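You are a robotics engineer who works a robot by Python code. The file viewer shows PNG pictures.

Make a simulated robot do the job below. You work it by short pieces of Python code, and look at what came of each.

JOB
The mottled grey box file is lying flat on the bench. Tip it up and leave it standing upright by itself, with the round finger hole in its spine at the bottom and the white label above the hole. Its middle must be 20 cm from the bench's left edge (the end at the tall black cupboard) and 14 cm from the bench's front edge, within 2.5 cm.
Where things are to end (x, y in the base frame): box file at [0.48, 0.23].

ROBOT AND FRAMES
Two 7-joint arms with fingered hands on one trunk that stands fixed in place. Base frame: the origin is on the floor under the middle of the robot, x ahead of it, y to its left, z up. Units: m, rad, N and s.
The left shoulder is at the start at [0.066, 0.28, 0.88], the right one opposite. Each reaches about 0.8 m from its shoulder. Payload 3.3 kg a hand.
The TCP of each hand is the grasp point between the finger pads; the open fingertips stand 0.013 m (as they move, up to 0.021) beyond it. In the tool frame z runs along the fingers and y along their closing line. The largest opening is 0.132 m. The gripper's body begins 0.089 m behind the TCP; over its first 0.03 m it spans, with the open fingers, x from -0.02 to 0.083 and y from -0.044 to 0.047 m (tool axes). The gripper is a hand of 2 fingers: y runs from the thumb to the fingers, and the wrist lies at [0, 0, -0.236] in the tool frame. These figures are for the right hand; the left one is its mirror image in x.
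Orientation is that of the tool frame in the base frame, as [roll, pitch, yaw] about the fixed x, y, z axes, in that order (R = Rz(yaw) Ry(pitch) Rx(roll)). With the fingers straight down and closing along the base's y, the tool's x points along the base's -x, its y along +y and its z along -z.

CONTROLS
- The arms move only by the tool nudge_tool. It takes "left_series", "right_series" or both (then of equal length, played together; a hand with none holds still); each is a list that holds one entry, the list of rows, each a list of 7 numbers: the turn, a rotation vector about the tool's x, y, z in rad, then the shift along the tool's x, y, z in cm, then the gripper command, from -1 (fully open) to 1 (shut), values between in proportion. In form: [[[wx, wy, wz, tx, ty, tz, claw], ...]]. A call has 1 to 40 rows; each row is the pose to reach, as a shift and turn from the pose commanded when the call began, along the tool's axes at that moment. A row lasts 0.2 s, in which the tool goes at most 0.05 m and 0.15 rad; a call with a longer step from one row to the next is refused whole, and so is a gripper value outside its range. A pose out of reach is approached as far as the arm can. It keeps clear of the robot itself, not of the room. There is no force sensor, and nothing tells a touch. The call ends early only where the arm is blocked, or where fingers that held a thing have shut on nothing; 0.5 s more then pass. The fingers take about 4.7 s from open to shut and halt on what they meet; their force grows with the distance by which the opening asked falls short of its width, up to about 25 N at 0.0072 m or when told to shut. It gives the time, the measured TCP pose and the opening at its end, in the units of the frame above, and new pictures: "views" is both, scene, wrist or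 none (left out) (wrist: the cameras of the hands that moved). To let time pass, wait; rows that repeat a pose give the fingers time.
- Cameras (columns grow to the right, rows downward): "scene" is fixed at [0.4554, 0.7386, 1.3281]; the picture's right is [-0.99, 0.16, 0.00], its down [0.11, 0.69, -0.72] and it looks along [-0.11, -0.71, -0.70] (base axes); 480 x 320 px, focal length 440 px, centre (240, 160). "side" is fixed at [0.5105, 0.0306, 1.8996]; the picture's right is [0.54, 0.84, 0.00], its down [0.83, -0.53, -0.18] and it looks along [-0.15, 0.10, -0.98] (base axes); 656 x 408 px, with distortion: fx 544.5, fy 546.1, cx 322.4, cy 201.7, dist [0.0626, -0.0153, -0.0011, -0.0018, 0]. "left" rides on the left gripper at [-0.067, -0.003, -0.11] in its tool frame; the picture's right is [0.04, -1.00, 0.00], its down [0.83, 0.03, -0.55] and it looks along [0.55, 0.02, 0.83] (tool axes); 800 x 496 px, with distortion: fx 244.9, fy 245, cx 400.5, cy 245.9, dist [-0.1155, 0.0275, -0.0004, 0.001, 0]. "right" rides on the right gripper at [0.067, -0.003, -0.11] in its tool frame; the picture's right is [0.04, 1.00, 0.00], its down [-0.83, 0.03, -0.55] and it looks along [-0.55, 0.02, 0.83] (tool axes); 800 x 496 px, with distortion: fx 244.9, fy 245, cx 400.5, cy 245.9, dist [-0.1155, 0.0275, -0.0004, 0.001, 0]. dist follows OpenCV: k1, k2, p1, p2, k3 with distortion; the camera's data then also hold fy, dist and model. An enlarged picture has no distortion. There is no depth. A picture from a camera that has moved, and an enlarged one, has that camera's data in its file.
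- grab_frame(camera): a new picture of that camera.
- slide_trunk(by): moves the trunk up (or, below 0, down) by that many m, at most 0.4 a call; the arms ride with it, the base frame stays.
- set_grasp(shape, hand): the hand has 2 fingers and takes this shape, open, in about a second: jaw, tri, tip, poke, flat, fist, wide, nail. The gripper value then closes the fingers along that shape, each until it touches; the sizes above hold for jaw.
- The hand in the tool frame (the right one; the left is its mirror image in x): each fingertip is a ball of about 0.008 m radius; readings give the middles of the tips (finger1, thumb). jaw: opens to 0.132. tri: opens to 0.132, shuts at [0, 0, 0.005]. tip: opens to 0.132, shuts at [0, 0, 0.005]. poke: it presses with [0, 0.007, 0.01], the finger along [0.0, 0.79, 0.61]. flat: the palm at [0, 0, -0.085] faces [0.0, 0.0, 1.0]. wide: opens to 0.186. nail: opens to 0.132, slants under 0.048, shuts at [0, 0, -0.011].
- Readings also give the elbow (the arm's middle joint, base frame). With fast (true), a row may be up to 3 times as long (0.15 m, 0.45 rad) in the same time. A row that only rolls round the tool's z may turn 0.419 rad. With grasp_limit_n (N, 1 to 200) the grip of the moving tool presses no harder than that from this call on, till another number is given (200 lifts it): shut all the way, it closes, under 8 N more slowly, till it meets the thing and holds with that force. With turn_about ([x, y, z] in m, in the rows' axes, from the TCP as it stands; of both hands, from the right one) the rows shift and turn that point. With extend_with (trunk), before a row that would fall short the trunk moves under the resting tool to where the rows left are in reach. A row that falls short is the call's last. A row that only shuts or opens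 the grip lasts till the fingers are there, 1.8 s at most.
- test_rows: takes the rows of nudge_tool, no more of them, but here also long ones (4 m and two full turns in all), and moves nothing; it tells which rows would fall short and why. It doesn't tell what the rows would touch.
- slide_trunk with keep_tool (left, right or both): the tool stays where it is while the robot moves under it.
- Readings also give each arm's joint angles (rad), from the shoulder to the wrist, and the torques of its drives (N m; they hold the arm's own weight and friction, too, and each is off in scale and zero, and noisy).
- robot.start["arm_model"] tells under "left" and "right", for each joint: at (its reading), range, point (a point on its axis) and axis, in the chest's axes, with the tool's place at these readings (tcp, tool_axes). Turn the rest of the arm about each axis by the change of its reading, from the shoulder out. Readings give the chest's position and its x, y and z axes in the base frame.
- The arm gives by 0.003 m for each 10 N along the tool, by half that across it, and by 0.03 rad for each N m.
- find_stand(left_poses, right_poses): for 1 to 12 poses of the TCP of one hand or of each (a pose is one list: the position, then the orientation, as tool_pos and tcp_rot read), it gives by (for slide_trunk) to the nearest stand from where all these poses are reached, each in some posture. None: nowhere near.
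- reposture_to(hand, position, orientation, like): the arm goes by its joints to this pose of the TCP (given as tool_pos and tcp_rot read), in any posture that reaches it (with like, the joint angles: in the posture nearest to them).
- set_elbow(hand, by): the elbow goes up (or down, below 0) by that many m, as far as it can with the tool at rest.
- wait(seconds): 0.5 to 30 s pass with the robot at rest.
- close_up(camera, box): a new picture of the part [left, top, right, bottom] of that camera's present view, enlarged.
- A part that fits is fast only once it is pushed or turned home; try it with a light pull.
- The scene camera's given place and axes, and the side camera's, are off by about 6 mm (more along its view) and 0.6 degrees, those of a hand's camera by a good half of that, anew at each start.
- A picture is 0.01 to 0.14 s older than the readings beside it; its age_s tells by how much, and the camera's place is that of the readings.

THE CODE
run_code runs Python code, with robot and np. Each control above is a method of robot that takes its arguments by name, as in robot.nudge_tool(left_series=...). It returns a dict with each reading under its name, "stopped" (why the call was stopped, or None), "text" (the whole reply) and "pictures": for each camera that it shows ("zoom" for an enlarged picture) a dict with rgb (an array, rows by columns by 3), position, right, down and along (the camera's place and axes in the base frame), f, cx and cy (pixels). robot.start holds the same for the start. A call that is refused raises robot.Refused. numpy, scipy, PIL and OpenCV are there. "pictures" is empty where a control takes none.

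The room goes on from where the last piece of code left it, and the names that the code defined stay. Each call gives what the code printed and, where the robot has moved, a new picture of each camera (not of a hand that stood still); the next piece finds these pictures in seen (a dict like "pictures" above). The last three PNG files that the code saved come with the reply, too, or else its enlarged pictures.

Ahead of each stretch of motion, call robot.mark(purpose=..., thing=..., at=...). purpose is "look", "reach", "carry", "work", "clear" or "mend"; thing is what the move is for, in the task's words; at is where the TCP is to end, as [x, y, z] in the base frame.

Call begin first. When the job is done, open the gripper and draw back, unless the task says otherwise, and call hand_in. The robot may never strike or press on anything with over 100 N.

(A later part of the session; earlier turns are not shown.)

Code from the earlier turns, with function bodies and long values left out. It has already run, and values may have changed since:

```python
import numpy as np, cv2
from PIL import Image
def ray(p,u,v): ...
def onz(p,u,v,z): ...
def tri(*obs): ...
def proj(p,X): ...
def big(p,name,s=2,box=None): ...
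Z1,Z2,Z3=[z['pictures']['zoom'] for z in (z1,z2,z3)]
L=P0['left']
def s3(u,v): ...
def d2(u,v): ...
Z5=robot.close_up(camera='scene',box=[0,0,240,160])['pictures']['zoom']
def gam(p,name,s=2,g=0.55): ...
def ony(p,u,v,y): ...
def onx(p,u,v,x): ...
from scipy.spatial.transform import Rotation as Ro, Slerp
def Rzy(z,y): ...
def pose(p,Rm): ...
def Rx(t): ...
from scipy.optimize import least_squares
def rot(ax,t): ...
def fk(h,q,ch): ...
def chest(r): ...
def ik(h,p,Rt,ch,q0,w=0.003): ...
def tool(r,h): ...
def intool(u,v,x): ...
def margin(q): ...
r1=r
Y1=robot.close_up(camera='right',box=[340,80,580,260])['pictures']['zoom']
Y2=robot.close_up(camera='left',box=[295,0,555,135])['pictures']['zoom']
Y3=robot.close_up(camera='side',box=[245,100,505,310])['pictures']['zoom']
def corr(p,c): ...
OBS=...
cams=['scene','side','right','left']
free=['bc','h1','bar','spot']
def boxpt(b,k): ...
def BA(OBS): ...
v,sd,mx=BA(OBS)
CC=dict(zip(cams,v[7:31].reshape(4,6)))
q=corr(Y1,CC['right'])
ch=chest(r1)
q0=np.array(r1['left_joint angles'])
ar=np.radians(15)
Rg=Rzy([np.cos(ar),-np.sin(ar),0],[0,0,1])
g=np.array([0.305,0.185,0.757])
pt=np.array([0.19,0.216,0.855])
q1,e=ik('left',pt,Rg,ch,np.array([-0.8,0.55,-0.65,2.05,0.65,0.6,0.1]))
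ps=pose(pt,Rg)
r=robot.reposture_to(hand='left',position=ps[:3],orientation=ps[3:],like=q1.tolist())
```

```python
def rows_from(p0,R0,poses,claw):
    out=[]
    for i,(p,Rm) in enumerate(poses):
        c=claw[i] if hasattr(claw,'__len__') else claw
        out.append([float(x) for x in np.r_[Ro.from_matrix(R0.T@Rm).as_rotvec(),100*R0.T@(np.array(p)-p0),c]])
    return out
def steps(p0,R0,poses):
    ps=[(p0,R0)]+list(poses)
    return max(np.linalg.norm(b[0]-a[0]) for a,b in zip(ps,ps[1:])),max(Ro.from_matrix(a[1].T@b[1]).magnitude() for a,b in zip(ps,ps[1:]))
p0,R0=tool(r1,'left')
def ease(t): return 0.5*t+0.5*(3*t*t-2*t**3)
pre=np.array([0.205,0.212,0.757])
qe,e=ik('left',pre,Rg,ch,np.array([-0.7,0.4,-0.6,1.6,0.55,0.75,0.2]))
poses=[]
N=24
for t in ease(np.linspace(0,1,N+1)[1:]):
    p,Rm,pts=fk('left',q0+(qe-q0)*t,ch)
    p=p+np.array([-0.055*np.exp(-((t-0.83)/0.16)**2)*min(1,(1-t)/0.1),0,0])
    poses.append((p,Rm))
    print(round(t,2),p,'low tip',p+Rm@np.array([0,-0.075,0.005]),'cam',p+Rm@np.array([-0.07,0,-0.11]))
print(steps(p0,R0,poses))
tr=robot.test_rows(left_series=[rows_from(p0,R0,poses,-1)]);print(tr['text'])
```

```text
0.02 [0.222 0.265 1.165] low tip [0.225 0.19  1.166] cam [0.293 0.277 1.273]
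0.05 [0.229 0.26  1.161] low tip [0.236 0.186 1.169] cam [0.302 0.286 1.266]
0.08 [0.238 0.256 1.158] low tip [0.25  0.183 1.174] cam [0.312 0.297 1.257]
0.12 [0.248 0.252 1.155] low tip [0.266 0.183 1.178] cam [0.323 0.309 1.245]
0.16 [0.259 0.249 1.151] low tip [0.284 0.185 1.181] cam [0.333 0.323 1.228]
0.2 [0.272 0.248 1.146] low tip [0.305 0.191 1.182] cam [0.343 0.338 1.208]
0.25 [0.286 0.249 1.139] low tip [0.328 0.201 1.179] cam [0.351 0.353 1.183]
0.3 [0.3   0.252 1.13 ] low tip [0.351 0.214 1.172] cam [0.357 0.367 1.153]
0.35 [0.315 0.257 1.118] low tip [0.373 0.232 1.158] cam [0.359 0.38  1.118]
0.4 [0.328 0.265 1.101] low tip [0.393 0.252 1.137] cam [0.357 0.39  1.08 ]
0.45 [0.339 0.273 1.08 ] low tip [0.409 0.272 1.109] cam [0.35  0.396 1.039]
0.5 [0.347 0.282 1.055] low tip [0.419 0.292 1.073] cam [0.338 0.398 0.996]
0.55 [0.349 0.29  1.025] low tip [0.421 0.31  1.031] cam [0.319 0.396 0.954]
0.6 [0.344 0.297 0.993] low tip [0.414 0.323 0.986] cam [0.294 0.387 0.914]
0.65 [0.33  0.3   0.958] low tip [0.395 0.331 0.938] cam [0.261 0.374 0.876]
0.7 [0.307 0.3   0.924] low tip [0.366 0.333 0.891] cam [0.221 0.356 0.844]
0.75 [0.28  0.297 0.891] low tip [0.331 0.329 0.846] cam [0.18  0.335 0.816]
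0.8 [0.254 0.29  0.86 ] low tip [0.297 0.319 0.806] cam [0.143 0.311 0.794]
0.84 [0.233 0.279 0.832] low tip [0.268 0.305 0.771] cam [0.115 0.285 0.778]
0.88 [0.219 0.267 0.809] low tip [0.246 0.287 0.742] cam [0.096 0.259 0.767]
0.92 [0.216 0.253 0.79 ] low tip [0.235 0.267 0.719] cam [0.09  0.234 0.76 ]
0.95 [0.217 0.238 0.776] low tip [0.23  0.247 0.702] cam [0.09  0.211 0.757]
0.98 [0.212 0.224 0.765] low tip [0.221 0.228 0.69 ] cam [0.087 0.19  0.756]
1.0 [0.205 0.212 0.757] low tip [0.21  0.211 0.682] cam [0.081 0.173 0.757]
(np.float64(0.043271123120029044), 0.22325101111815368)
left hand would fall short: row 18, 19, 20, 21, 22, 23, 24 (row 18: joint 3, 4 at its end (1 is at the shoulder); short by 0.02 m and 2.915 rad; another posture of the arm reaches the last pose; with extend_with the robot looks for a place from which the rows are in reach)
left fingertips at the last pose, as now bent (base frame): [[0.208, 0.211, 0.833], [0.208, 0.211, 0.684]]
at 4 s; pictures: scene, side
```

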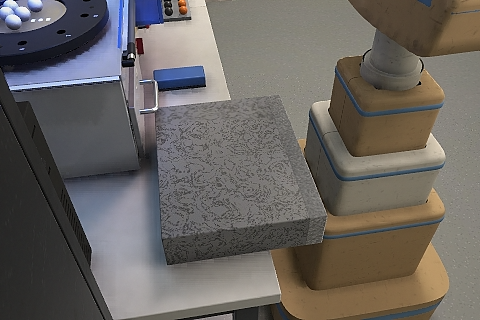

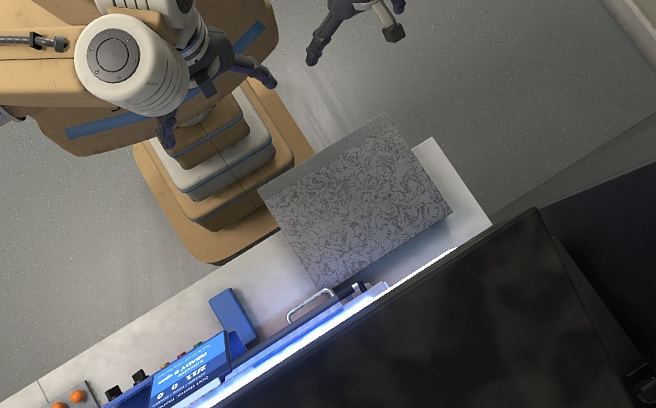

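```python
print(np.array(rows_from(p0,R0,poses,-1))[[10,15,16,17,18,23]])
def bez(Pc,t):
    Pc=[np.array(p,float) for p in Pc]
    while len(Pc)>1: Pc=[a+(b-a)*t for a,b in zip(Pc,Pc[1:])]
    return Pc[0]
def slerp(Ra,Rb,t): return Ra@Ro.from_rotvec(t*Ro.from_matrix(Ra.T@Rb).as_rotvec()).as_matrix()
HP=np.array([[0,s*y,z] for s in (1,-1) for y,z in ((0.075,0.005),(0.067,-0.025),(0.054,-0.056),(0.035,-0.096))]+[[-0.075,0,-0.11],[0,0,-0.18],[0,0,-0.236]])
HR=np.array([.009,.011,.013,.02]*2+[.02,.04,.06])
def dbox(X,lo_,hi_): return np.linalg.norm(np.maximum(0,np.maximum(np.array(lo_)-X,X-np.array(hi_))),axis=-1)
def clr(p,Rm): return (dbox(p+HP@Rm.T,[0.25,0.028,0.72],[0.506,0.351,0.793])-HR).min()
print(Ro.from_matrix(R0.T@Rg).magnitude())
def mk(c1,c2,N=22,k=1.0):
    return [(bez([p0,c1,c2,pre],t),slerp(R0,Rg,min(1,t*k))) for t in ease(np.linspace(0,1,N+1)[1:])]
pre=np.array([0.20,0.213,0.757])
for c1,c2 in [([0.42,0.27,1.12],[0.22,0.25,0.93]),([0.5,0.27,1.15],[0.2,0.22,0.95]),([0.4,0.4,1.1],[0.19,0.27,0.92])]:
    poses=mk(c1,c2);q=q0;print(c1,c2,steps(p0,R0,poses),'clear',min(clr(*a) for a in poses))
    for i,(p,Rm) in enumerate(poses):
        q,e=ik('left',p,Rm,ch,q+0.15*(qe-q))
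        if i%2: print(p,q,round(e,4))
    print(robot.test_rows(left_series=[rows_from(p0,R0,poses,-1)])['text'])
```

```text
[[  1.274   0.707  -1.081 -12.097   0.363   8.448  -1.   ]
 [  1.716   1.407  -1.825  -8.9     3.127  24.069  -1.   ]
 [  1.772   1.56   -1.957  -6.17    2.774  27.408  -1.   ]
 [ -1.697  -1.6     1.941  -3.563   2.061  30.495  -1.   ]
 [ -1.552  -1.561   1.832  -1.51    1.038  33.231  -1.   ]
 [ -1.077  -1.396   1.401   1.311  -5.666  40.791  -1.   ]]
2.252316484901936
[0.42, 0.27, 1.12] [0.22, 0.25, 0.93] (np.float64(0.030011921472423733), 0.12776100271231858) clear 0.02391520940682909
[0.249 0.27  1.156] [-0.063  2.566  0.945  2.234 -1.179  1.025 -1.764] 0.0
[0.279 0.269 1.139] [-0.213  2.566  1.104  2.285 -1.276  0.831 -1.79 ] 0.0
[0.3   0.267 1.113] [-0.427  2.566  1.35   2.433 -1.415  0.61  -1.724] 0.0001
[0.308 0.264 1.078] [-0.552  2.566  1.384  2.513 -1.466  0.393 -1.791] 0.1075
[0.3   0.258 1.034] [-0.687  2.566  1.296  2.513 -1.466  0.102 -1.951] 0.2884
[0.282 0.252 0.983] [-1.031  2.566  1.104  2.513 -1.466 -0.532 -2.078] 0.4621
[0.258 0.244 0.929] [-1.152  2.566  0.371  2.513 -0.342 -1.447 -3.002] 0.4825
[0.235 0.236 0.876] [-1.152  2.566  0.43   2.513 -0.518 -1.433 -3.002] 0.6174
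[0.216 0.227 0.827] [-1.152  2.566  0.482  2.513 -0.664 -1.42  -3.002] 0.7844
[0.205 0.219 0.787] [-1.152  2.566  0.519  2.513 -0.775 -1.418 -3.002] 0.9363
[0.2   0.213 0.757] [-1.152  2.566  0.54   2.513 -0.852 -1.427 -3.002] 1.0504
left hand would fall short: row 7, 8, 9, 10, 11, 12, 13, 14, 15, 16, 17, 18, 19, 20, 21, 22 (row 7: joint 2, 4, 5 at its end (1 is at the shoulder); short by 0.009 m and 0.052 rad; another posture of the arm reaches the last pose; with extend_with the robot looks for a place from which the rows are in reach)
left fingertips at the last pose, as now bent (base frame): [[0.203, 0.212, 0.833], [0.203, 0.212, 0.684]]
[0.5, 0.27, 1.15] [0.2, 0.22, 0.95] (np.float64(0.0334079993128954), 0.12776100271231858) clear 0.028761912116838907
[0.261 0.27  1.16 ] [-0.141  2.566  1.011  2.17  -1.288  1.005 -1.833] 0.0
[0.302 0.268 1.149] [-0.357  2.566  1.227  2.159 -1.466  0.785 -1.914] 0.0057
[0.331 0.263 1.128] [-0.455  2.566  1.308  2.289 -1.466  0.565 -1.887] 0.025
[0.339 0.257 1.096] [-0.545  2.566  1.376  2.513 -1.466  0.342 -1.796] 0.0598
[0.327 0.249 1.053] [-0.657  2.566  1.311  2.513 -1.466  0.096 -1.956] 0.2233
[0.3   0.24  1.001] [-0.921  2.566  1.19   2.513 -1.466 -0.366 -2.105] 0.4234
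[0.267 0.231 0.945] [-1.152  2.566  0.414  2.513 -0.363 -1.452 -3.002] 0.4795
[0.236 0.223 0.888] [-1.152  2.566  0.464  2.513 -0.535 -1.428 -3.002] 0.6182
[0.214 0.218 0.835] [-1.152  2.566  0.504  2.513 -0.674 -1.412 -3.002] 0.7885
[0.203 0.215 0.79 ] [-1.152  2.566  0.53   2.513 -0.779 -1.412 -3.002] 0.9397
[0.2   0.213 0.757] [-1.152  2.566  0.54   2.513 -0.852 -1.427 -3.002] 1.0504
left hand would fall short: row 5, 6, 7, 8, 9, 10, 11, 12, 13, 14, 15, 16, 17, 18, 19, 20, 21, 22 (row 5: joint 2, 5 at its end (1 is at the shoulder); short by 0.02 m and 0.105 rad; another posture of the arm reaches the last pose; with extend_with the robot looks for a place from which the rows are in reach)
left fingertips at the last pose, as now bent (base frame): [[0.203, 0.212, 0.833], [0.203, 0.212, 0.684]]
[0.4, 0.4, 1.1] [0.19, 0.27, 0.92] (np.float64(0.03051065300221534), 0.12776100271231858) clear 0.03650226586113597
[0.246 0.29  1.153] [ 0.04   2.566  0.785  2.264 -1.107  1.024 -1.822] 0.0
[0.272 0.309 1.133] [ 0.034  2.566  0.735  2.351 -1.068  0.82  -1.892] 0.0
[0.289 0.322 1.104] [ 0.019  2.566  0.71   2.513 -1.013  0.556 -1.895] 0.0077
[0.292 0.326 1.067] [-0.173  2.566  0.783  2.513 -1.101  0.327 -1.995] 0.1551
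[0.282 0.319 1.022] [-0.566  2.566  1.     2.513 -1.324  0.023 -2.013] 0.3319
[0.263 0.303 0.972] [-1.152  2.566  0.192  2.513 -0.095 -1.479 -3.002] 0.4422
[0.24  0.282 0.92 ] [-1.152  2.566  0.28   2.513 -0.301 -1.473 -3.002] 0.4936
[0.22  0.259 0.869] [-1.152  2.566  0.369  2.513 -0.49  -1.451 -3.002] 0.6386
[0.206 0.239 0.823] [-1.152  2.566  0.449  2.513 -0.649 -1.43  -3.002] 0.8022
[0.2   0.223 0.785] [-1.152  2.566  0.507  2.513 -0.769 -1.421 -3.002] 0.9453
[0.2   0.213 0.757] [-1.152  2.566  0.54   2.513 -0.852 -1.427 -3.002] 1.0504
left hand would fall short: row 6, 7, 8, 9, 10, 11, 12, 13, 14, 15, 16, 17, 18, 19, 20, 21, 22 (row 6: joint 2, 4 at its end (1 is at the shoulder); short by 0.003 m and 0.017 rad; another posture of the arm reaches the last pose; with extend_with the robot looks for a place from which the rows are in reach)
left fingertips at the last pose, as now bent (base frame): [[0.203, 0.212, 0.833], [0.203, 0.212, 0.684]]
at 4 s; pictures: scene, side
```

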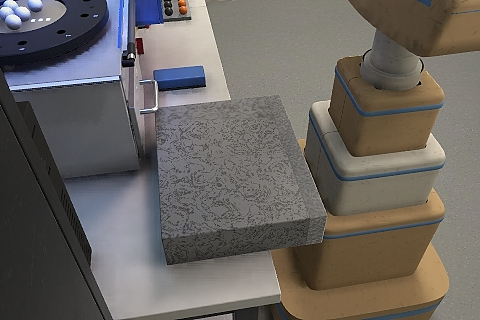

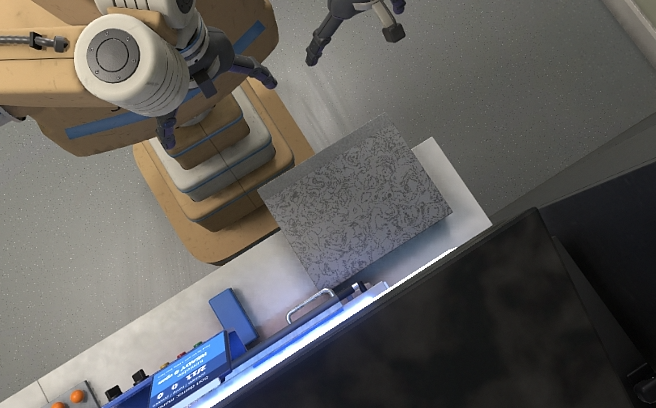

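```python
def rows_from(p0,R0,poses,claw):
    out=[];prev=np.zeros(3)
    for i,(p,Rm) in enumerate(poses):
        c=claw[i] if hasattr(claw,'__len__') else claw
        w=Ro.from_matrix(R0.T@Rm).as_rotvec();n=np.linalg.norm(w)
        if n>1e-6:
            w2=w*(1-2*np.pi/n)
            if np.linalg.norm(w2-prev)<np.linalg.norm(w-prev): w=w2
        prev=w
        out.append([float(x) for x in np.r_[w,100*R0.T@(np.array(p)-p0),c]])
    return out
def resample(fn,ds=0.04,dr=0.135,ez=True):
    ts=np.linspace(0,1,201);ps=[fn(t) for t in ts]
    c=np.r_[0,np.cumsum([max(np.linalg.norm(b[0]-a[0])/ds,Ro.from_matrix(a[1].T@b[1]).magnitude()/dr) for a,b in zip(ps,ps[1:])])]
    n=int(np.ceil(c[-1]+2));w=np.ones(n);w[[0,-1]]=0.35;w[[1,-2]]=0.7
    return [fn(np.interp(x,c,ts)) for x in np.cumsum(w)/w.sum()*c[-1]]
off=p0-fk('left',q0,ch)[0]
cand={}
for a,s,qs in ((15,1,[-0.7,0.45,-0.7,1.6,0.65,0.7,0.3]),(12,-1,[-0.6,0.6,-0.9,1.6,0.9,0.7,-2.7])):
    ar=np.radians(a);Rc=Rzy([np.cos(ar),-np.sin(ar),0],[0,0,s]);pr=g-Rc[:,2]*0.105
    qe,e=ik('left',pr,Rc,ch,np.array(qs))
    def fn(t):
        p,Rm,_=fk('left',q0+(qe-q0)*t,ch)
        return p+off*(1-t)+np.array([-0.085,0.02,0])*(t**4*(1-t))/0.082,Rm
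    poses=resample(fn);cand[s]=(poses,Rc,pr)
    print(a,s,qe,len(poses),steps(p0,R0,poses),'clear',min(clr(*x) for x in poses))
    q=q0
    for i,(p,Rm) in enumerate(poses):
        q,e=ik('left',p,Rm,ch,q)
        if i%3==0 or i==len(poses)-1: print(p,q,round(e,4),round(clr(p,Rm),3))
    ex=[(g,Rc),(g+[-0.02,0,0.003],Rc),(np.array([0.29,0.22,0.87]),Rx(-np.pi/4)@Rc),(np.array([0.33,0.23,0.90]),Rx(-np.pi/2)@Rc),(np.array([0.41,0.23,0.885]),Rx(-np.pi/2)@Rc),(np.array([0.28,0.23,0.86]),Rx(-np.pi/2)@Rc)]
    al=poses+ex
    if len(al)>40: al=poses[1::2]+poses[-1:]+ex
    print(robot.test_rows(left_series=[rows_from(p0,R0,al,-1)])['text'])
```

```text
15 1 [-0.701  0.388 -0.678  1.555  0.692  0.779  0.302] 33 (np.float64(0.026684981677073442), 0.13318420897539532) clear -0.00610645103661169
[0.221 0.268 1.163] [ 0.051  2.525  0.818  2.237 -1.067  1.16  -1.667] 0.0 0.354
[0.246 0.254 1.154] [-0.065  2.298  0.762  2.168 -0.984  1.119 -1.507] 0.0 0.324
[0.275 0.248 1.145] [-0.194  2.054  0.712  2.097 -0.885  1.076 -1.336] 0.0 0.299
[0.301 0.254 1.129] [-0.32   1.817  0.663  2.041 -0.772  1.039 -1.167] 0.0 0.28
[0.319 0.269 1.103] [-0.426  1.581  0.588  2.001 -0.656  1.007 -1.006] 0.0 0.26
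[0.323 0.289 1.062] [-0.501  1.32   0.509  1.965 -0.61   0.98  -0.884] 0.0 0.198
[0.311 0.308 1.008] [-0.614  1.053  0.467  1.92  -0.603  0.973 -0.794] 0.0 0.125
[0.281 0.32  0.944] [-0.723  0.805  0.399  1.845 -0.596  0.994 -0.719] 0.0 0.067
[0.239 0.318 0.877] [-0.8    0.574  0.308  1.732 -0.601  1.024 -0.645] 0.0 0.027
[0.2   0.293 0.816] [-0.839  0.344  0.225  1.613 -0.613  1.018 -0.547] 0.0 0.012
[0.192 0.239 0.768] [-0.839  0.071  0.174  1.561 -0.605  0.888 -0.404] 0.0 0.045
[0.204 0.212 0.757] [-0.824 -0.044  0.158  1.57  -0.587  0.797 -0.347] 0.0 0.047
left hand would fall short: row 37 (row 37: the arm would meet the robot's body; short by 0.015 m and 0.524 rad; another posture of the arm reaches the last pose; with extend_with the robot looks for a place from which the rows are in reach)
left fingertips at the last pose, as now bent (base frame): [[0.283, 0.304, 0.864], [0.283, 0.155, 0.863]]
12 -1 [-0.618  0.39  -0.88   1.499  0.969  0.716 -2.732] 25 (np.float64(0.03885187092952443), 0.13116983609588637) clear -0.00674815967576963
[0.222 0.268 1.163] [ 0.052  2.525  0.816  2.237 -1.064  1.159 -1.703] 0.0 0.354
[0.251 0.252 1.156] [-0.06   2.286  0.736  2.158 -0.95   1.111 -1.826] 0.0 0.321
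[0.289 0.248 1.146] [-0.191  2.005  0.649  2.072 -0.802  1.056 -1.973] 0.0 0.289
[0.325 0.263 1.122] [-0.321  1.693  0.548  2.    -0.639  1.002 -2.137] 0.0 0.252
[0.341 0.296 1.067] [-0.471  1.313  0.474  1.941 -0.548  0.954 -2.368] 0.0 0.192
[0.313 0.327 0.971] [-0.685  0.932  0.369  1.863 -0.416  0.964 -2.646] 0.0 0.097
[0.252 0.327 0.873] [-0.813  0.624  0.186  1.732 -0.299  1.021 -2.898] 0.0 -0.002
[0.194 0.277 0.788] [-0.866  0.378 -0.136  1.598  0.044  1.016 -3.002] 0.0 0.035
[0.202 0.207 0.757] [-0.782  0.251 -0.481  1.578  0.44   0.824 -3.002] 0.0 0.048
every row is in reach
left fingertips at the last pose, as now bent (base frame): [[0.283, 0.156, 0.863], [0.283, 0.305, 0.863]]
at 4 s; pictures: scene, side
```

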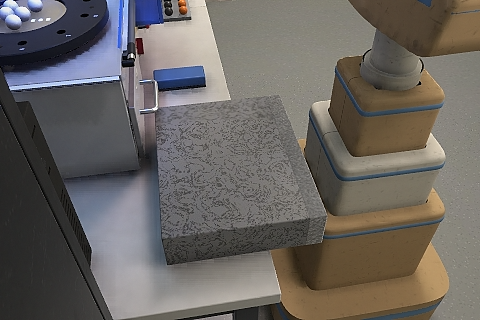

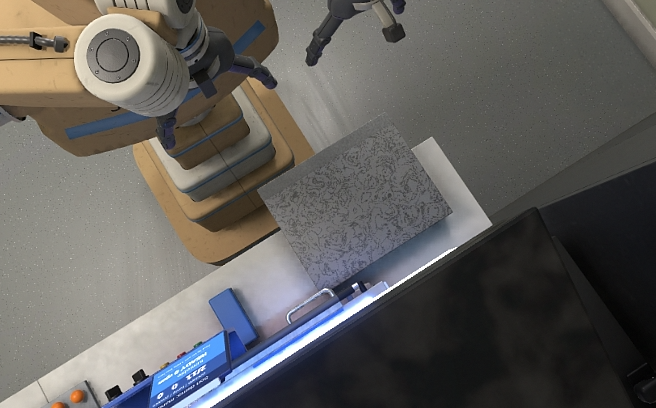

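```python
ar=np.radians(12);Rg=Rzy([np.cos(ar),-np.sin(ar),0],[0,0,-1]);pre=g-Rg[:,2]*0.11
qe,e=ik('left',pre,Rg,ch,np.array([-0.6,0.6,-0.9,1.6,0.9,0.7,-2.7]))
def fn(t):
    p,Rm,_=fk('left',q0+(qe-q0)*t,ch)
    return p+off*(1-t)+np.array([-0.115,0.035,0.02])*(t**4*(1-t))/0.082,Rm
poses=resample(fn)
print(len(poses),steps(p0,R0,poses),'clear',min(clr(*fn(t)) for t in np.linspace(0,1,200)))
q=q0
for i,(p,Rm) in enumerate(poses):
    q,e=ik('left',p,Rm,ch,q)
    if i%2==0 or i==len(poses)-1: print(p,q,round(e,4),round(clr(p,Rm),3),'elb',fk('left',q,ch)[2][3],'wr',fk('left',q,ch)[2][5])
ex=[(g,Rg),(g+[-0.025,0,0.003],Rg),(np.array([0.28,0.22,0.87]),Rx(-np.pi/4)@Rg),(np.array([0.33,0.23,0.90]),Rx(-np.pi/2)@Rg),(np.array([0.41,0.23,0.885]),Rx(-np.pi/2)@Rg),(np.array([0.28,0.23,0.86]),Rx(-np.pi/2)@Rg)]
print(robot.test_rows(left_series=[rows_from(p0,R0,poses+ex,-1)])['text'])
```

```text
26 (np.float64(0.03836698493613195), 0.1295258809651869) clear 0.01566854828256086
[0.222 0.268 1.163] [ 0.052  2.525  0.816  2.237 -1.064  1.16  -1.703] 0.0 0.354 elb [0.04  0.433 1.434] wr [0.223 0.278 1.399]
[0.239 0.257 1.158] [-0.018  2.379  0.766  2.188 -0.995  1.13  -1.778] 0.0 0.333 elb [0.057 0.468 1.407] wr [0.248 0.316 1.387]
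[0.262 0.249 1.153] [-0.101  2.2    0.709  2.13  -0.906  1.096 -1.871] 0.0 0.311 elb [0.071 0.506 1.366] wr [0.275 0.362 1.36 ]
[0.287 0.248 1.147] [-0.186  2.012  0.652  2.075 -0.809  1.062 -1.968] 0.0 0.29 elb [0.078 0.537 1.316] wr [0.297 0.41  1.319]
[0.311 0.256 1.135] [-0.264  1.808  0.588  2.026 -0.711  1.029 -2.073] 0.0 0.268 elb [0.073 0.561 1.258] wr [0.308 0.456 1.261]
[0.328 0.274 1.113] [-0.322  1.565  0.527  1.987 -0.665  0.996 -2.206] 0.0 0.241 elb [0.053 0.573 1.188] wr [0.301 0.496 1.188]
[0.331 0.299 1.077] [-0.454  1.276  0.568  1.956 -0.692  0.966 -2.386] 0.0 0.202 elb [0.015 0.564 1.111] wr [0.27  0.526 1.101]
[0.313 0.326 1.023] [-0.645  1.002  0.588  1.926 -0.649  0.972 -2.574] 0.0 0.148 elb [-0.045  0.535  1.057] wr [0.21  0.538 1.007]
[0.274 0.343 0.96 ] [-0.808  0.766  0.52   1.872 -0.578  1.016 -2.769] 0.0 0.086 elb [-0.106  0.493  1.032] wr [0.129 0.526 0.921]
[0.227 0.344 0.899] [-0.911  0.581  0.4    1.787 -0.515  1.07  -2.949] 0.0 0.025 elb [-0.15   0.45   1.023] wr [0.049 0.493 0.855]
[0.182 0.323 0.841] [-0.984  0.469  0.144  1.697 -0.227  1.109 -3.002] 0.0 0.043 elb [-0.178  0.416  1.024] wr [-0.023  0.434  0.805]
[0.166 0.271 0.789] [-0.947  0.348 -0.172  1.624  0.125  1.032 -3.002] 0.0 0.065 elb [-0.186  0.376  1.007] wr [-0.058  0.346  0.771]
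[0.19  0.218 0.761] [-0.826  0.265 -0.429  1.585  0.39   0.873 -3.002] 0.0 0.055 elb [-0.171  0.346  0.978] wr [-0.041  0.271  0.758]
[0.197 0.208 0.757] [-0.794  0.25  -0.477  1.575  0.438  0.838 -3.002] 0.0 0.052 elb [-0.166  0.341  0.971] wr [-0.034  0.257  0.757]
every row is in reach
left fingertips at the last pose, as now bent (base frame): [[0.283, 0.156, 0.863], [0.283, 0.305, 0.863]]
at 4 s; pictures: scene, side
```

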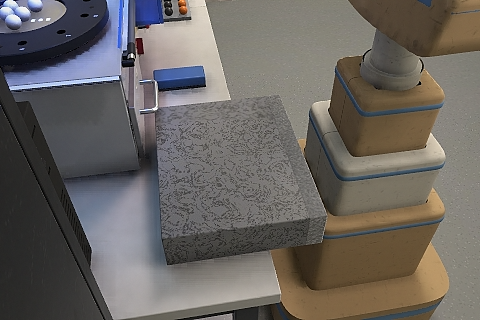

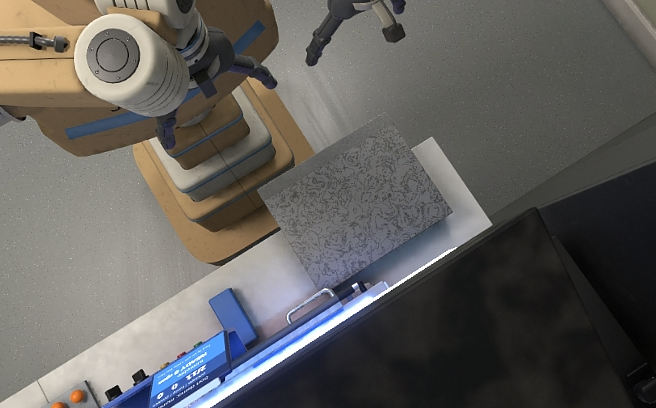

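```python
def fn(t):
    p,Rm,_=fk('left',q0+(qe-q0)*t,ch)
    return p+off*(1-t)+np.array([-0.13,0.045,0.04])*(t**3.5*(1-t))/0.092,Rm
poses=resample(fn)
c=min(clr(*fn(t)) for t in np.linspace(0,1,200));print(len(poses),steps(p0,R0,poses),c)
tx=robot.test_rows(left_series=[rows_from(p0,R0,poses+ex,-1)])['text'];print(tx)
if c>0.033 and tx.startswith('every'):
    robot.mark(purpose='reach',thing='box file',at=g.tolist())
    r=robot.nudge_tool(left_series=[rows_from(p0,R0,poses,-1)])
    print(r['text']);print(pre,pose(pre,Rg))
```

```text
26 (np.float64(0.0387482182687432), 0.1308382118384106) 0.04100535656512148
every row is in reach
left fingertips at the last pose, as now bent (base frame): [[0.283, 0.156, 0.863], [0.283, 0.305, 0.863]]
time_s: 10.5
left_tool_pos: [0.1958, 0.2071, 0.757]
left_tcp_rot: [-1.574, 0.001, -1.78]
left_finger_gap: 0.1317
left_shape: jaw
left_fingertips: [[0.0002, 0.0745, 0.0045], [0.0004, -0.0748, 0.0051]]
left_joint angles: [-0.806, 0.25, -0.473, 1.587, 0.429, 0.836, -3.012]
left_joint torques: [-5.74, 1.07, -0.92, 3.74, 0.2, 0.76, -0.09]
left_elbow: [-0.1683, 0.3391, 0.9748]
right_tool_pos: [0.2457, 0.0411, 1.2454]
right_tcp_rot: [3.139, 0.133, -3.141]
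right_finger_gap: 0.1317
right_shape: jaw
right_fingertips: [[-0.0007, 0.0741, 0.0048], [0.0007, -0.0736, 0.0041]]
right_joint angles: [2.744, -0.344, -2.203, 0.942, 1.477, 1.834, -2.285]
right_joint torques: [9.63, 10.18, 1.09, -5.8, -0.05, 0.06, -0.08]
right_elbow: [0.1519, -0.1585, 1.4195]
left joints allow a turn about the tool's z of: [0.349, -4.538]
trunk travel left (down, up): [-0.465, 0.296]
chest position: [0.007, 0.002, 1.1839]
chest axes: [[0.9996, 0.0, -0.0293], [0.0, 1.0, -0.0014], [0.0293, 0.0014, 0.9996]]
[0.197 0.208 0.757] [0.19740376391928138, 0.20787028598995352, 0.757, -1.5707963267948966, 0.0, -1.780235837034216]
at 10 s; pictures: scene, left, side
```

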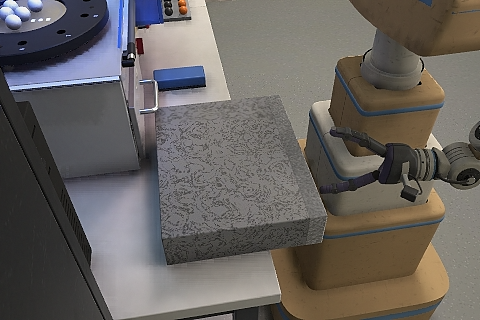

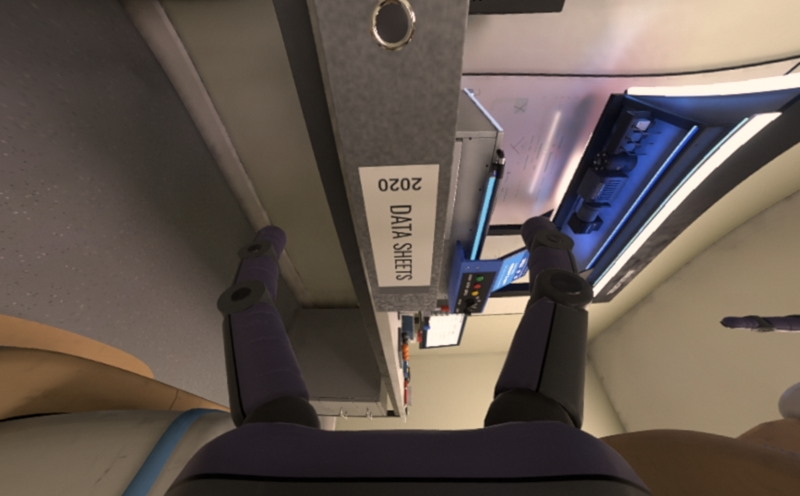

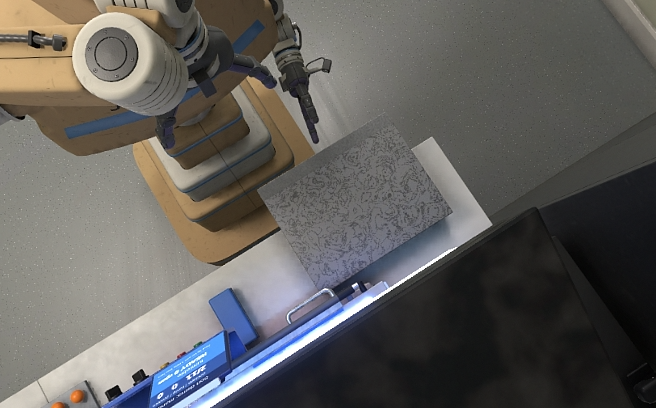

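```python
r2=r;P2=dict(seen);cur=poses[-1]
b0=v[:7].copy()
import itertools
EDG=[(a,b) for a,b in itertools.combinations(list(itertools.product((0,1),repeat=3)),2) if sum(x!=y for x,y in zip(a,b))==1]
def overlay(p,cam,f,name,s=2):
    q=corr(p,CC[cam]);im=cv2.resize((255*(p['rgb']/255.)**0.7).astype(np.uint8),None,fx=s,fy=s,interpolation=cv2.INTER_CUBIC)
    for a,b in EDG:
        for t in np.linspace(0,1,40):
            X=f(a)*(1-t)+f(b)*t;d=X-q['position']
            if d@q['along']/np.linalg.norm(d)>0.42:
                u=proj(q,X)*s;cv2.circle(im,(int(round(u[0])),int(round(u[1]))),1,(255,0,0),-1)
    Image.fromarray(im).save(name)
overlay(P2['left'],'left',lambda k:boxpt(b0,k),'a.png')
q=corr(P2['left'],CC['left'])
for uv in ((316,0),(470,0),(338,130),(456,130),(376,311),(436,309)): print(onx(q,*uv,b0[0]),onx(P2['left'],*uv,b0[0]))
```

```text
[0.252 0.303 0.722] [0.252 0.303 0.724]
[0.252 0.3   0.792] [0.252 0.3   0.794]
[0.252 0.243 0.721] [0.252 0.243 0.722]
[0.252 0.24  0.791] [0.252 0.239 0.794]
[0.252 0.034 0.72 ] [0.252 0.028 0.721]
[0.252 0.035 0.791] [0.252 0.029 0.794]
at 10 s; pictures: a.png
```

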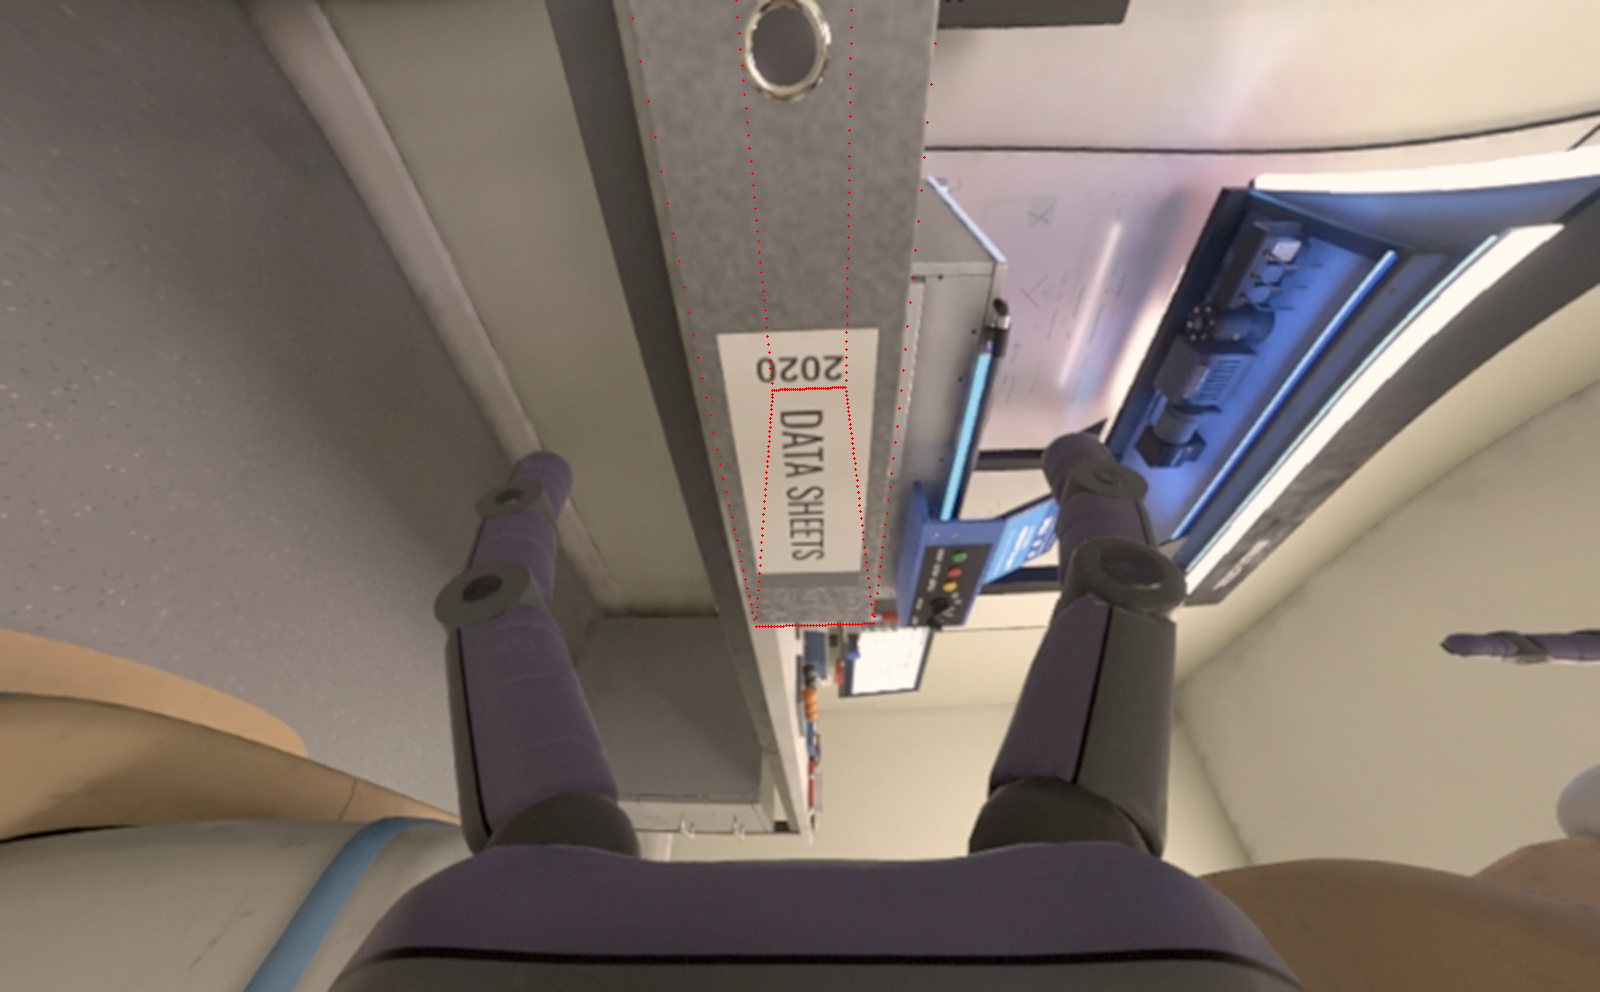

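```python
g=np.array([0.307,0.1846,0.7565])
poses=[(cur[0]+(g-cur[0])*t,Rg) for t in (0.12,0.35,0.6,0.8,0.94,1,1,1)]
robot.mark(purpose='reach',thing='box file',at=g.tolist())
r=robot.nudge_tool(left_series=[rows_from(*cur,poses,[-1]*6+[1,1])]);cur=poses[-1]
print(r['text'])
zz=robot.close_up(camera='scene',box=[230,110,390,260])['pictures']['zoom'];gam(zz,'a.png',2,0.7)
```

```text
time_s: 15.9
left_tool_pos: [0.3061, 0.1835, 0.7579]
left_tcp_rot: [-1.58, -0.001, -1.779]
left_finger_gap: 0.0655
left_shape: jaw
left_fingertips: [[0.0007, 0.0378, 0.0053], [-0.0004, -0.044, 0.006]]
left_joint angles: [-0.496, 0.283, -0.641, 1.587, 0.559, 0.536, -2.95]
left_joint torques: [-0.4, 0.35, -0.3, 7.45, 0.67, 2.67, -0.13]
left_elbow: [-0.0952, 0.3442, 0.9229]
right_tool_pos: [0.2461, 0.0412, 1.2454]
right_tcp_rot: [3.139, 0.133, -3.141]
right_finger_gap: 0.1317
right_shape: jaw
right_fingertips: [[-0.0007, 0.0741, 0.0048], [0.0007, -0.0736, 0.0041]]
right_joint angles: [2.747, -0.342, -2.201, 0.944, 1.475, 1.834, -2.285]
right_joint torques: [9.41, 9.48, 1.27, -5.79, -0.02, 0.04, -0.06]
right_elbow: [0.153, -0.1612, 1.4198]
left joints allow a turn about the tool's z of: [0.349, -4.189]
trunk travel left (down, up): [-0.465, 0.296]
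chest position: [0.008, 0.0019, 1.184]
chest axes: [[0.9995, 0.0, -0.0304], [0.0, 1.0, -0.0015], [0.0304, 0.0015, 0.9995]]
at 16 s; pictures: scene, left, side, a.png
```

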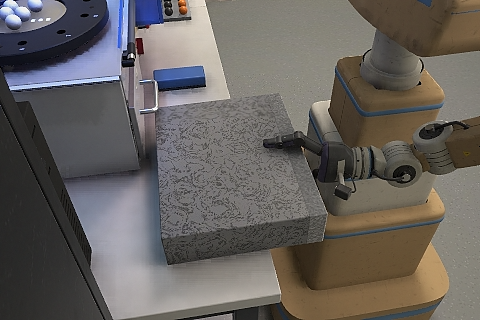

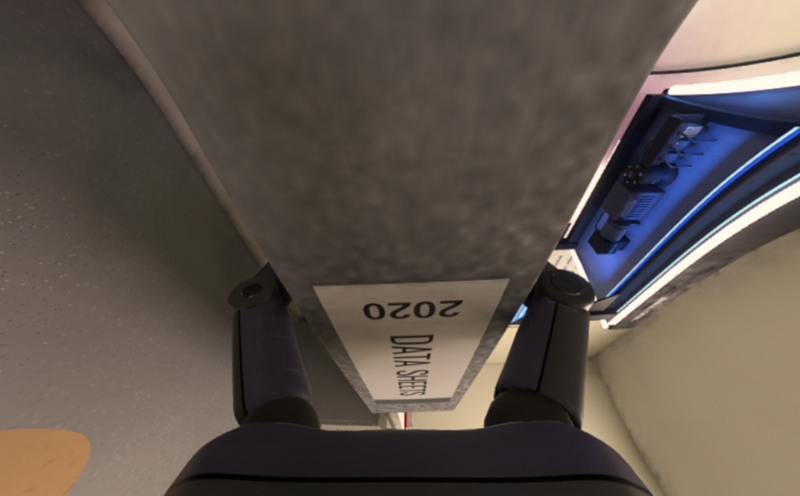

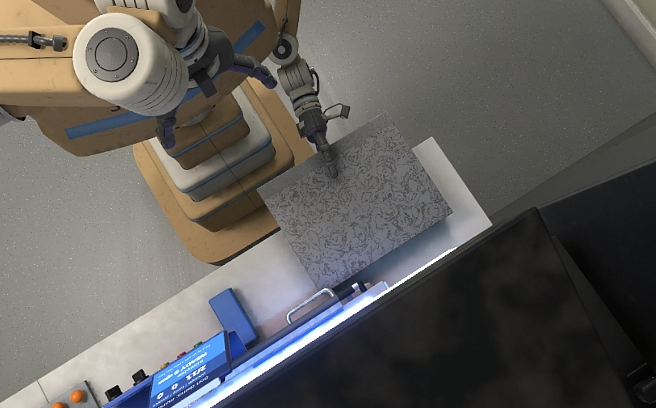

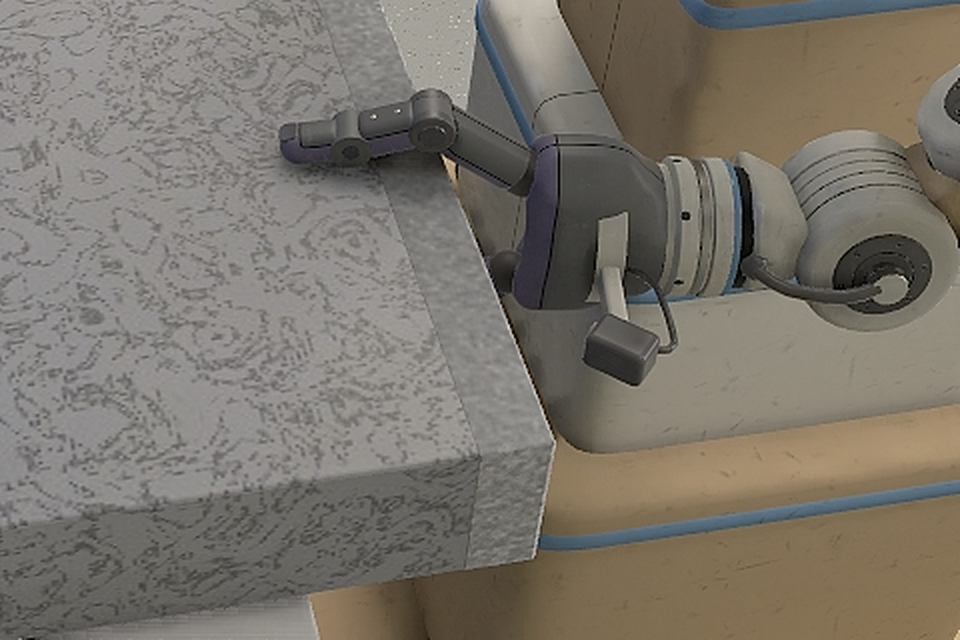

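```python
dA,dH,dN=b0[4:7]
# file frame: origin at spine/bottom/under corner; axes x=depth, y=-height, z=thickness
F0=(b0[:3].copy(),Ro.from_rotvec([0,0,b0[3]]).as_matrix())
def fpt(Fp,k): return Fp[0]+Fp[1]@np.array([k[0]*dA,-k[1]*dH,k[2]*dN])
SC=1500
def ortho(p,cam,Fp):
    q=corr(p,CC[cam]);src=np.float32([proj(q,fpt(Fp,k))-0.5 for k in ((0,0,1),(1,0,1),(1,1,1),(0,1,1))])
    dst=np.float32([[0,0],[dA*SC,0],[dA*SC,dH*SC],[0,dH*SC]])+60
    H=cv2.getPerspectiveTransform(src,dst)
    im=cv2.warpPerspective(cv2.cvtColor(p['rgb'],cv2.COLOR_RGB2GRAY).astype(np.float32),H,(int(dA*SC)+120,int(dH*SC)+120),flags=cv2.INTER_CUBIC)
    return cv2.GaussianBlur(im,(0,0),1.2)-cv2.GaussianBlur(im,(0,0),8),H,q
TEX=ortho(Y3,'side',F0)[0]
def zoom_on(cam,Fp,m=12):
    p=robot.grab_frame(camera=cam)['pictures'][cam];q=corr(p,CC[cam])
    uv=np.array([proj(q,fpt(Fp,k)) for k in itertools.product((0,1),repeat=3)]);h,w=p['rgb'].shape[:2]
    a=np.maximum(uv.min(0)-m,0);b=np.minimum(uv.max(0)+m,[w,h])
    return robot.close_up(camera=cam,box=[int(a[0]),int(a[1]),int(b[0]),int(b[1])])['pictures']['zoom']
def track(Fp,pics,its=2):
    for it in range(its):
        obs=[];cnt={}
        for cam,p in pics.items():
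            im,H,q=ortho(p,cam,Fp);Hi=np.linalg.inv(H);cnt[cam]=0
            for y in range(90,int(dH*SC)+35,36):
                for x in range(130,int(dA*SC)+35,36):
                    T=TEX[y-22:y+23,x-22:x+23];W=im[y-77:y+78,x-77:x+78]
                    c=cv2.matchTemplate(W,T,cv2.TM_CCOEFF_NORMED);_,mv,_,l=cv2.minMaxLoc(c)
                    if mv>0.6:
                        u=Hi@[x+l[0]-55,y+l[1]-55,1];o,d=ray(q,*(u[:2]/u[2]+0.5))
                        obs.append(np.r_[(x-60)/SC,-(y-60)/SC,dN,o,d]);cnt[cam]+=1
        O=np.array(obs)
        def f(w):
            X=Fp[0]+w[:3]+O[:,:3]@(Ro.from_rotvec(w[3:]).as_matrix()@Fp[1]).T;e=X-O[:,3:6]
            return ((e-O[:,6:]*(e*O[:,6:]).sum(1)[:,None])/0.001).ravel()
        s=least_squares(f,np.zeros(6),loss='soft_l1');w=s.x
        Fp=(Fp[0]+w[:3],Ro.from_rotvec(w[3:]).as_matrix()@Fp[1])
    print('matches',cnt,'med res mm',np.median(np.abs(s.fun)))
    return Fp
def report(Fp):
    print('centre',fpt(Fp,(.5,.5,.5)).round(4),'depth axis',Fp[1][:,0],'up axis',-Fp[1][:,1],'tilt',np.degrees(np.arctan2(-Fp[1][2,1],Fp[1][1,1])).round(1))
    for k in ((0,0,0),(1,0,0),(0,0,1),(1,0,1),(0,1,0),(1,1,0)): print(k,fpt(Fp,k).round(4).tolist())
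def look(Fp,cs=('scene','side','right')):
    pics={c:zoom_on(c,Fp) for c in cs};Fp=track(Fp,pics);report(Fp)
    for c,n in zip(cs,'abc'): overlay(pics[c],c,lambda k:fpt(Fp,k),n+'.png',s=2 if c=='scene' else 1)
    return Fp
F1=look(F0)
poses=[(g+np.array([-0.022*t,0,0]),Rg) for t in (0.2,0.55,0.85,1)]
robot.mark(purpose='carry',thing='box file',at=[0.408,0.227,0.886])
r=robot.nudge_tool(left_series=[rows_from(*cur,poses,1)]);cur=poses[-1]
def brief(r):
    print('stopped',r['stopped']);print('\n'.join(l for l in r['text'].split('\n') if not l.startswith('right_')))
brief(r)
F2=look((F1[0]+[-0.022,0,0],F1[1]))
```

```text
matches {'scene': 92, 'side': 95, 'right': 94} med res mm 0.5217676438575847
centre [0.378 0.19  0.761] depth axis [ 1.    -0.005 -0.023] up axis [-0.005 -1.    -0.002] tilt -0.1
(0, 0, 0) [0.2516, 0.3498, 0.7286]
(1, 0, 0) [0.5053, 0.3485, 0.7227]
(0, 0, 1) [0.2532, 0.3497, 0.7991]
(1, 0, 1) [0.5069, 0.3483, 0.7932]
(0, 1, 0) [0.2499, 0.0309, 0.7281]
(1, 1, 0) [0.5036, 0.0296, 0.7222]
stopped None
time_s: 17.7
left_tool_pos: [0.283, 0.1828, 0.7587]
left_tcp_rot: [-1.578, -0.003, -1.781]
left_finger_gap: 0.0655
left_shape: jaw
left_fingertips: [[0.0007, 0.0378, 0.0053], [-0.0004, -0.044, 0.006]]
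left_joint angles: [-0.545, 0.286, -0.653, 1.595, 0.579, 0.579, -2.953]
left_joint torques: [0.42, -0.67, 0.15, 7.25, 0.77, 3.05, -0.03]
left_elbow: [-0.1095, 0.3434, 0.9304]
left joints allow a turn about the tool's z of: [0.349, -4.189]
trunk travel left (down, up): [-0.465, 0.296]
chest position: [0.0077, 0.0019, 1.184]
chest axes: [[0.9995, 0.0, -0.0302], [0.0, 1.0, -0.0015], [0.0302, 0.0015, 0.9995]]
matches {'scene': 93, 'side': 95, 'right': 95} med res mm 0.418069656829001
centre [0.357 0.188 0.761] depth axis [ 0.999 -0.016 -0.027] up axis [-0.016 -1.    -0.001] tilt -0.1
(0, 0, 0) [0.2313, 0.3497, 0.7297]
(1, 0, 0) [0.485, 0.3457, 0.7227]
(0, 0, 1) [0.2333, 0.3496, 0.8002]
(1, 0, 1) [0.4869, 0.3456, 0.7932]
(0, 1, 0) [0.2263, 0.0308, 0.7293]
(1, 1, 0) [0.48, 0.0268, 0.7223]
at 18 s; pictures: scene, left, side, a.png, b.png, c.png
```

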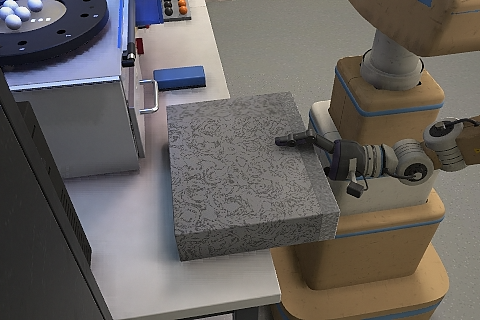

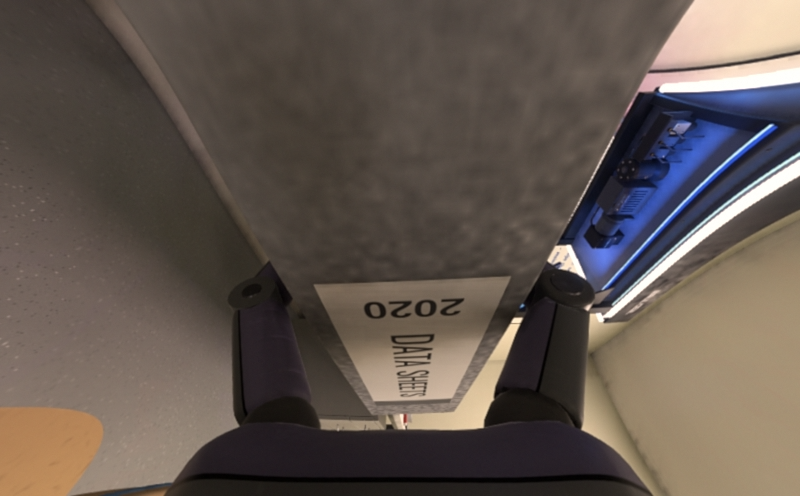

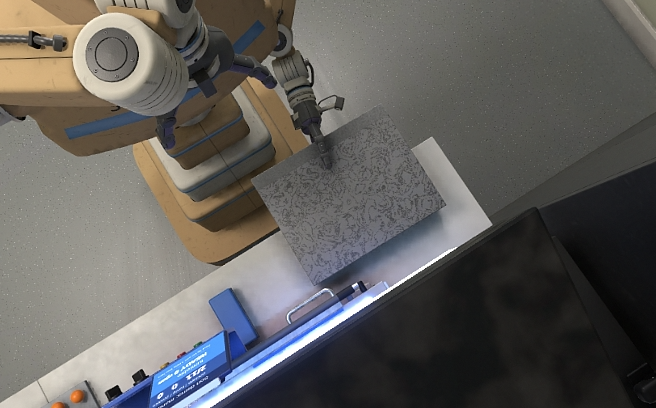

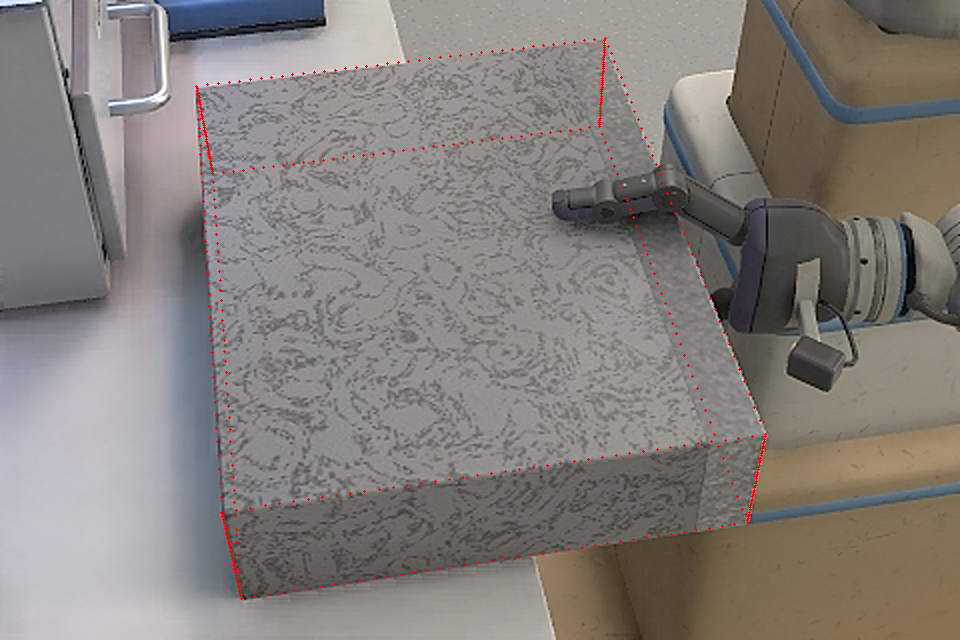

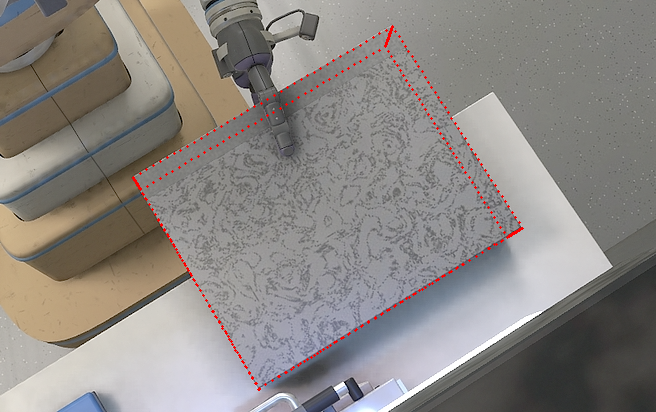

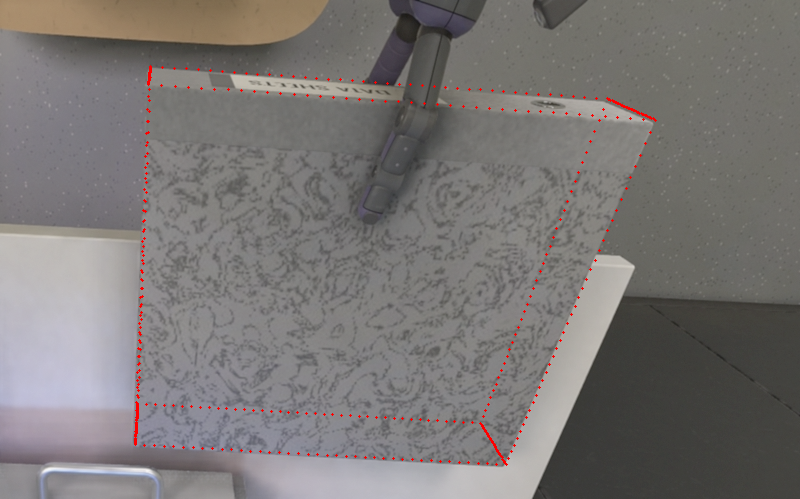

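```python
def tip(th,yp=0.3506,x=0.285,c=0.004):
    t=np.radians(th)
    return np.array([x,yp-0.166*np.cos(t)+0.031*np.sin(t),0.7215+c+0.166*np.sin(t)+0.031*np.cos(t)]),Rx(-t)@Rg
def predict(Fp,a,b):
    dR=b[1]@a[1].T;return (b[0]+dR@(Fp[0]-a[0]),dR@Fp[1])
print(tip(0)[0],cur[0])
poses=[tip(t) for t in (1.5,4.5,8.5,12.5,16.5,20,22)]
old=cur
robot.mark(purpose='carry',thing='box file',at=[0.408,0.227,0.886])
r=robot.nudge_tool(left_series=[rows_from(*cur,poses,1)]);cur=poses[-1]
brief(r)
F3=look(predict(F2,old,cur))
```

```text
[0.285 0.185 0.757] [0.285 0.185 0.756]
stopped None
time_s: 19.6
left_tool_pos: [0.2828, 0.2069, 0.8184]
left_tcp_rot: [-1.487, -0.375, -1.802]
left_finger_gap: 0.0655
left_shape: jaw
left_fingertips: [[0.0007, 0.0378, 0.0053], [-0.0004, -0.044, 0.006]]
left_joint angles: [-0.649, 0.36, -0.574, 1.819, 0.534, 0.572, -2.621]
left_joint torques: [-1.13, 0.98, 0.59, 8.35, 0.74, 2.96, -0.01]
left_elbow: [-0.1295, 0.3689, 0.9519]
left joints allow a turn about the tool's z of: [0.524, -5.236]
trunk travel left (down, up): [-0.465, 0.296]
chest position: [0.0078, 0.0021, 1.184]
chest axes: [[0.9995, -0.0001, -0.0302], [0.0, 1.0, -0.0017], [0.0302, 0.0017, 0.9995]]
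matches {'scene': 94, 'side': 95, 'right': 93} med res mm 0.46220908850932996
centre [0.356 0.215 0.818] depth axis [ 0.999  0.014 -0.03 ] up axis [ 0.024 -0.928  0.371] tilt 21.8
(0, 0, 0) [0.2241, 0.3478, 0.7304]
(1, 0, 0) [0.4778, 0.3514, 0.7227]
(0, 0, 1) [0.2258, 0.3739, 0.7958]
(1, 0, 1) [0.4794, 0.3775, 0.7881]
(0, 1, 0) [0.2319, 0.0517, 0.8486]
(1, 1, 0) [0.4856, 0.0553, 0.8409]
at 20 s; pictures: scene, left, side, a.png, b.png, c.png
```

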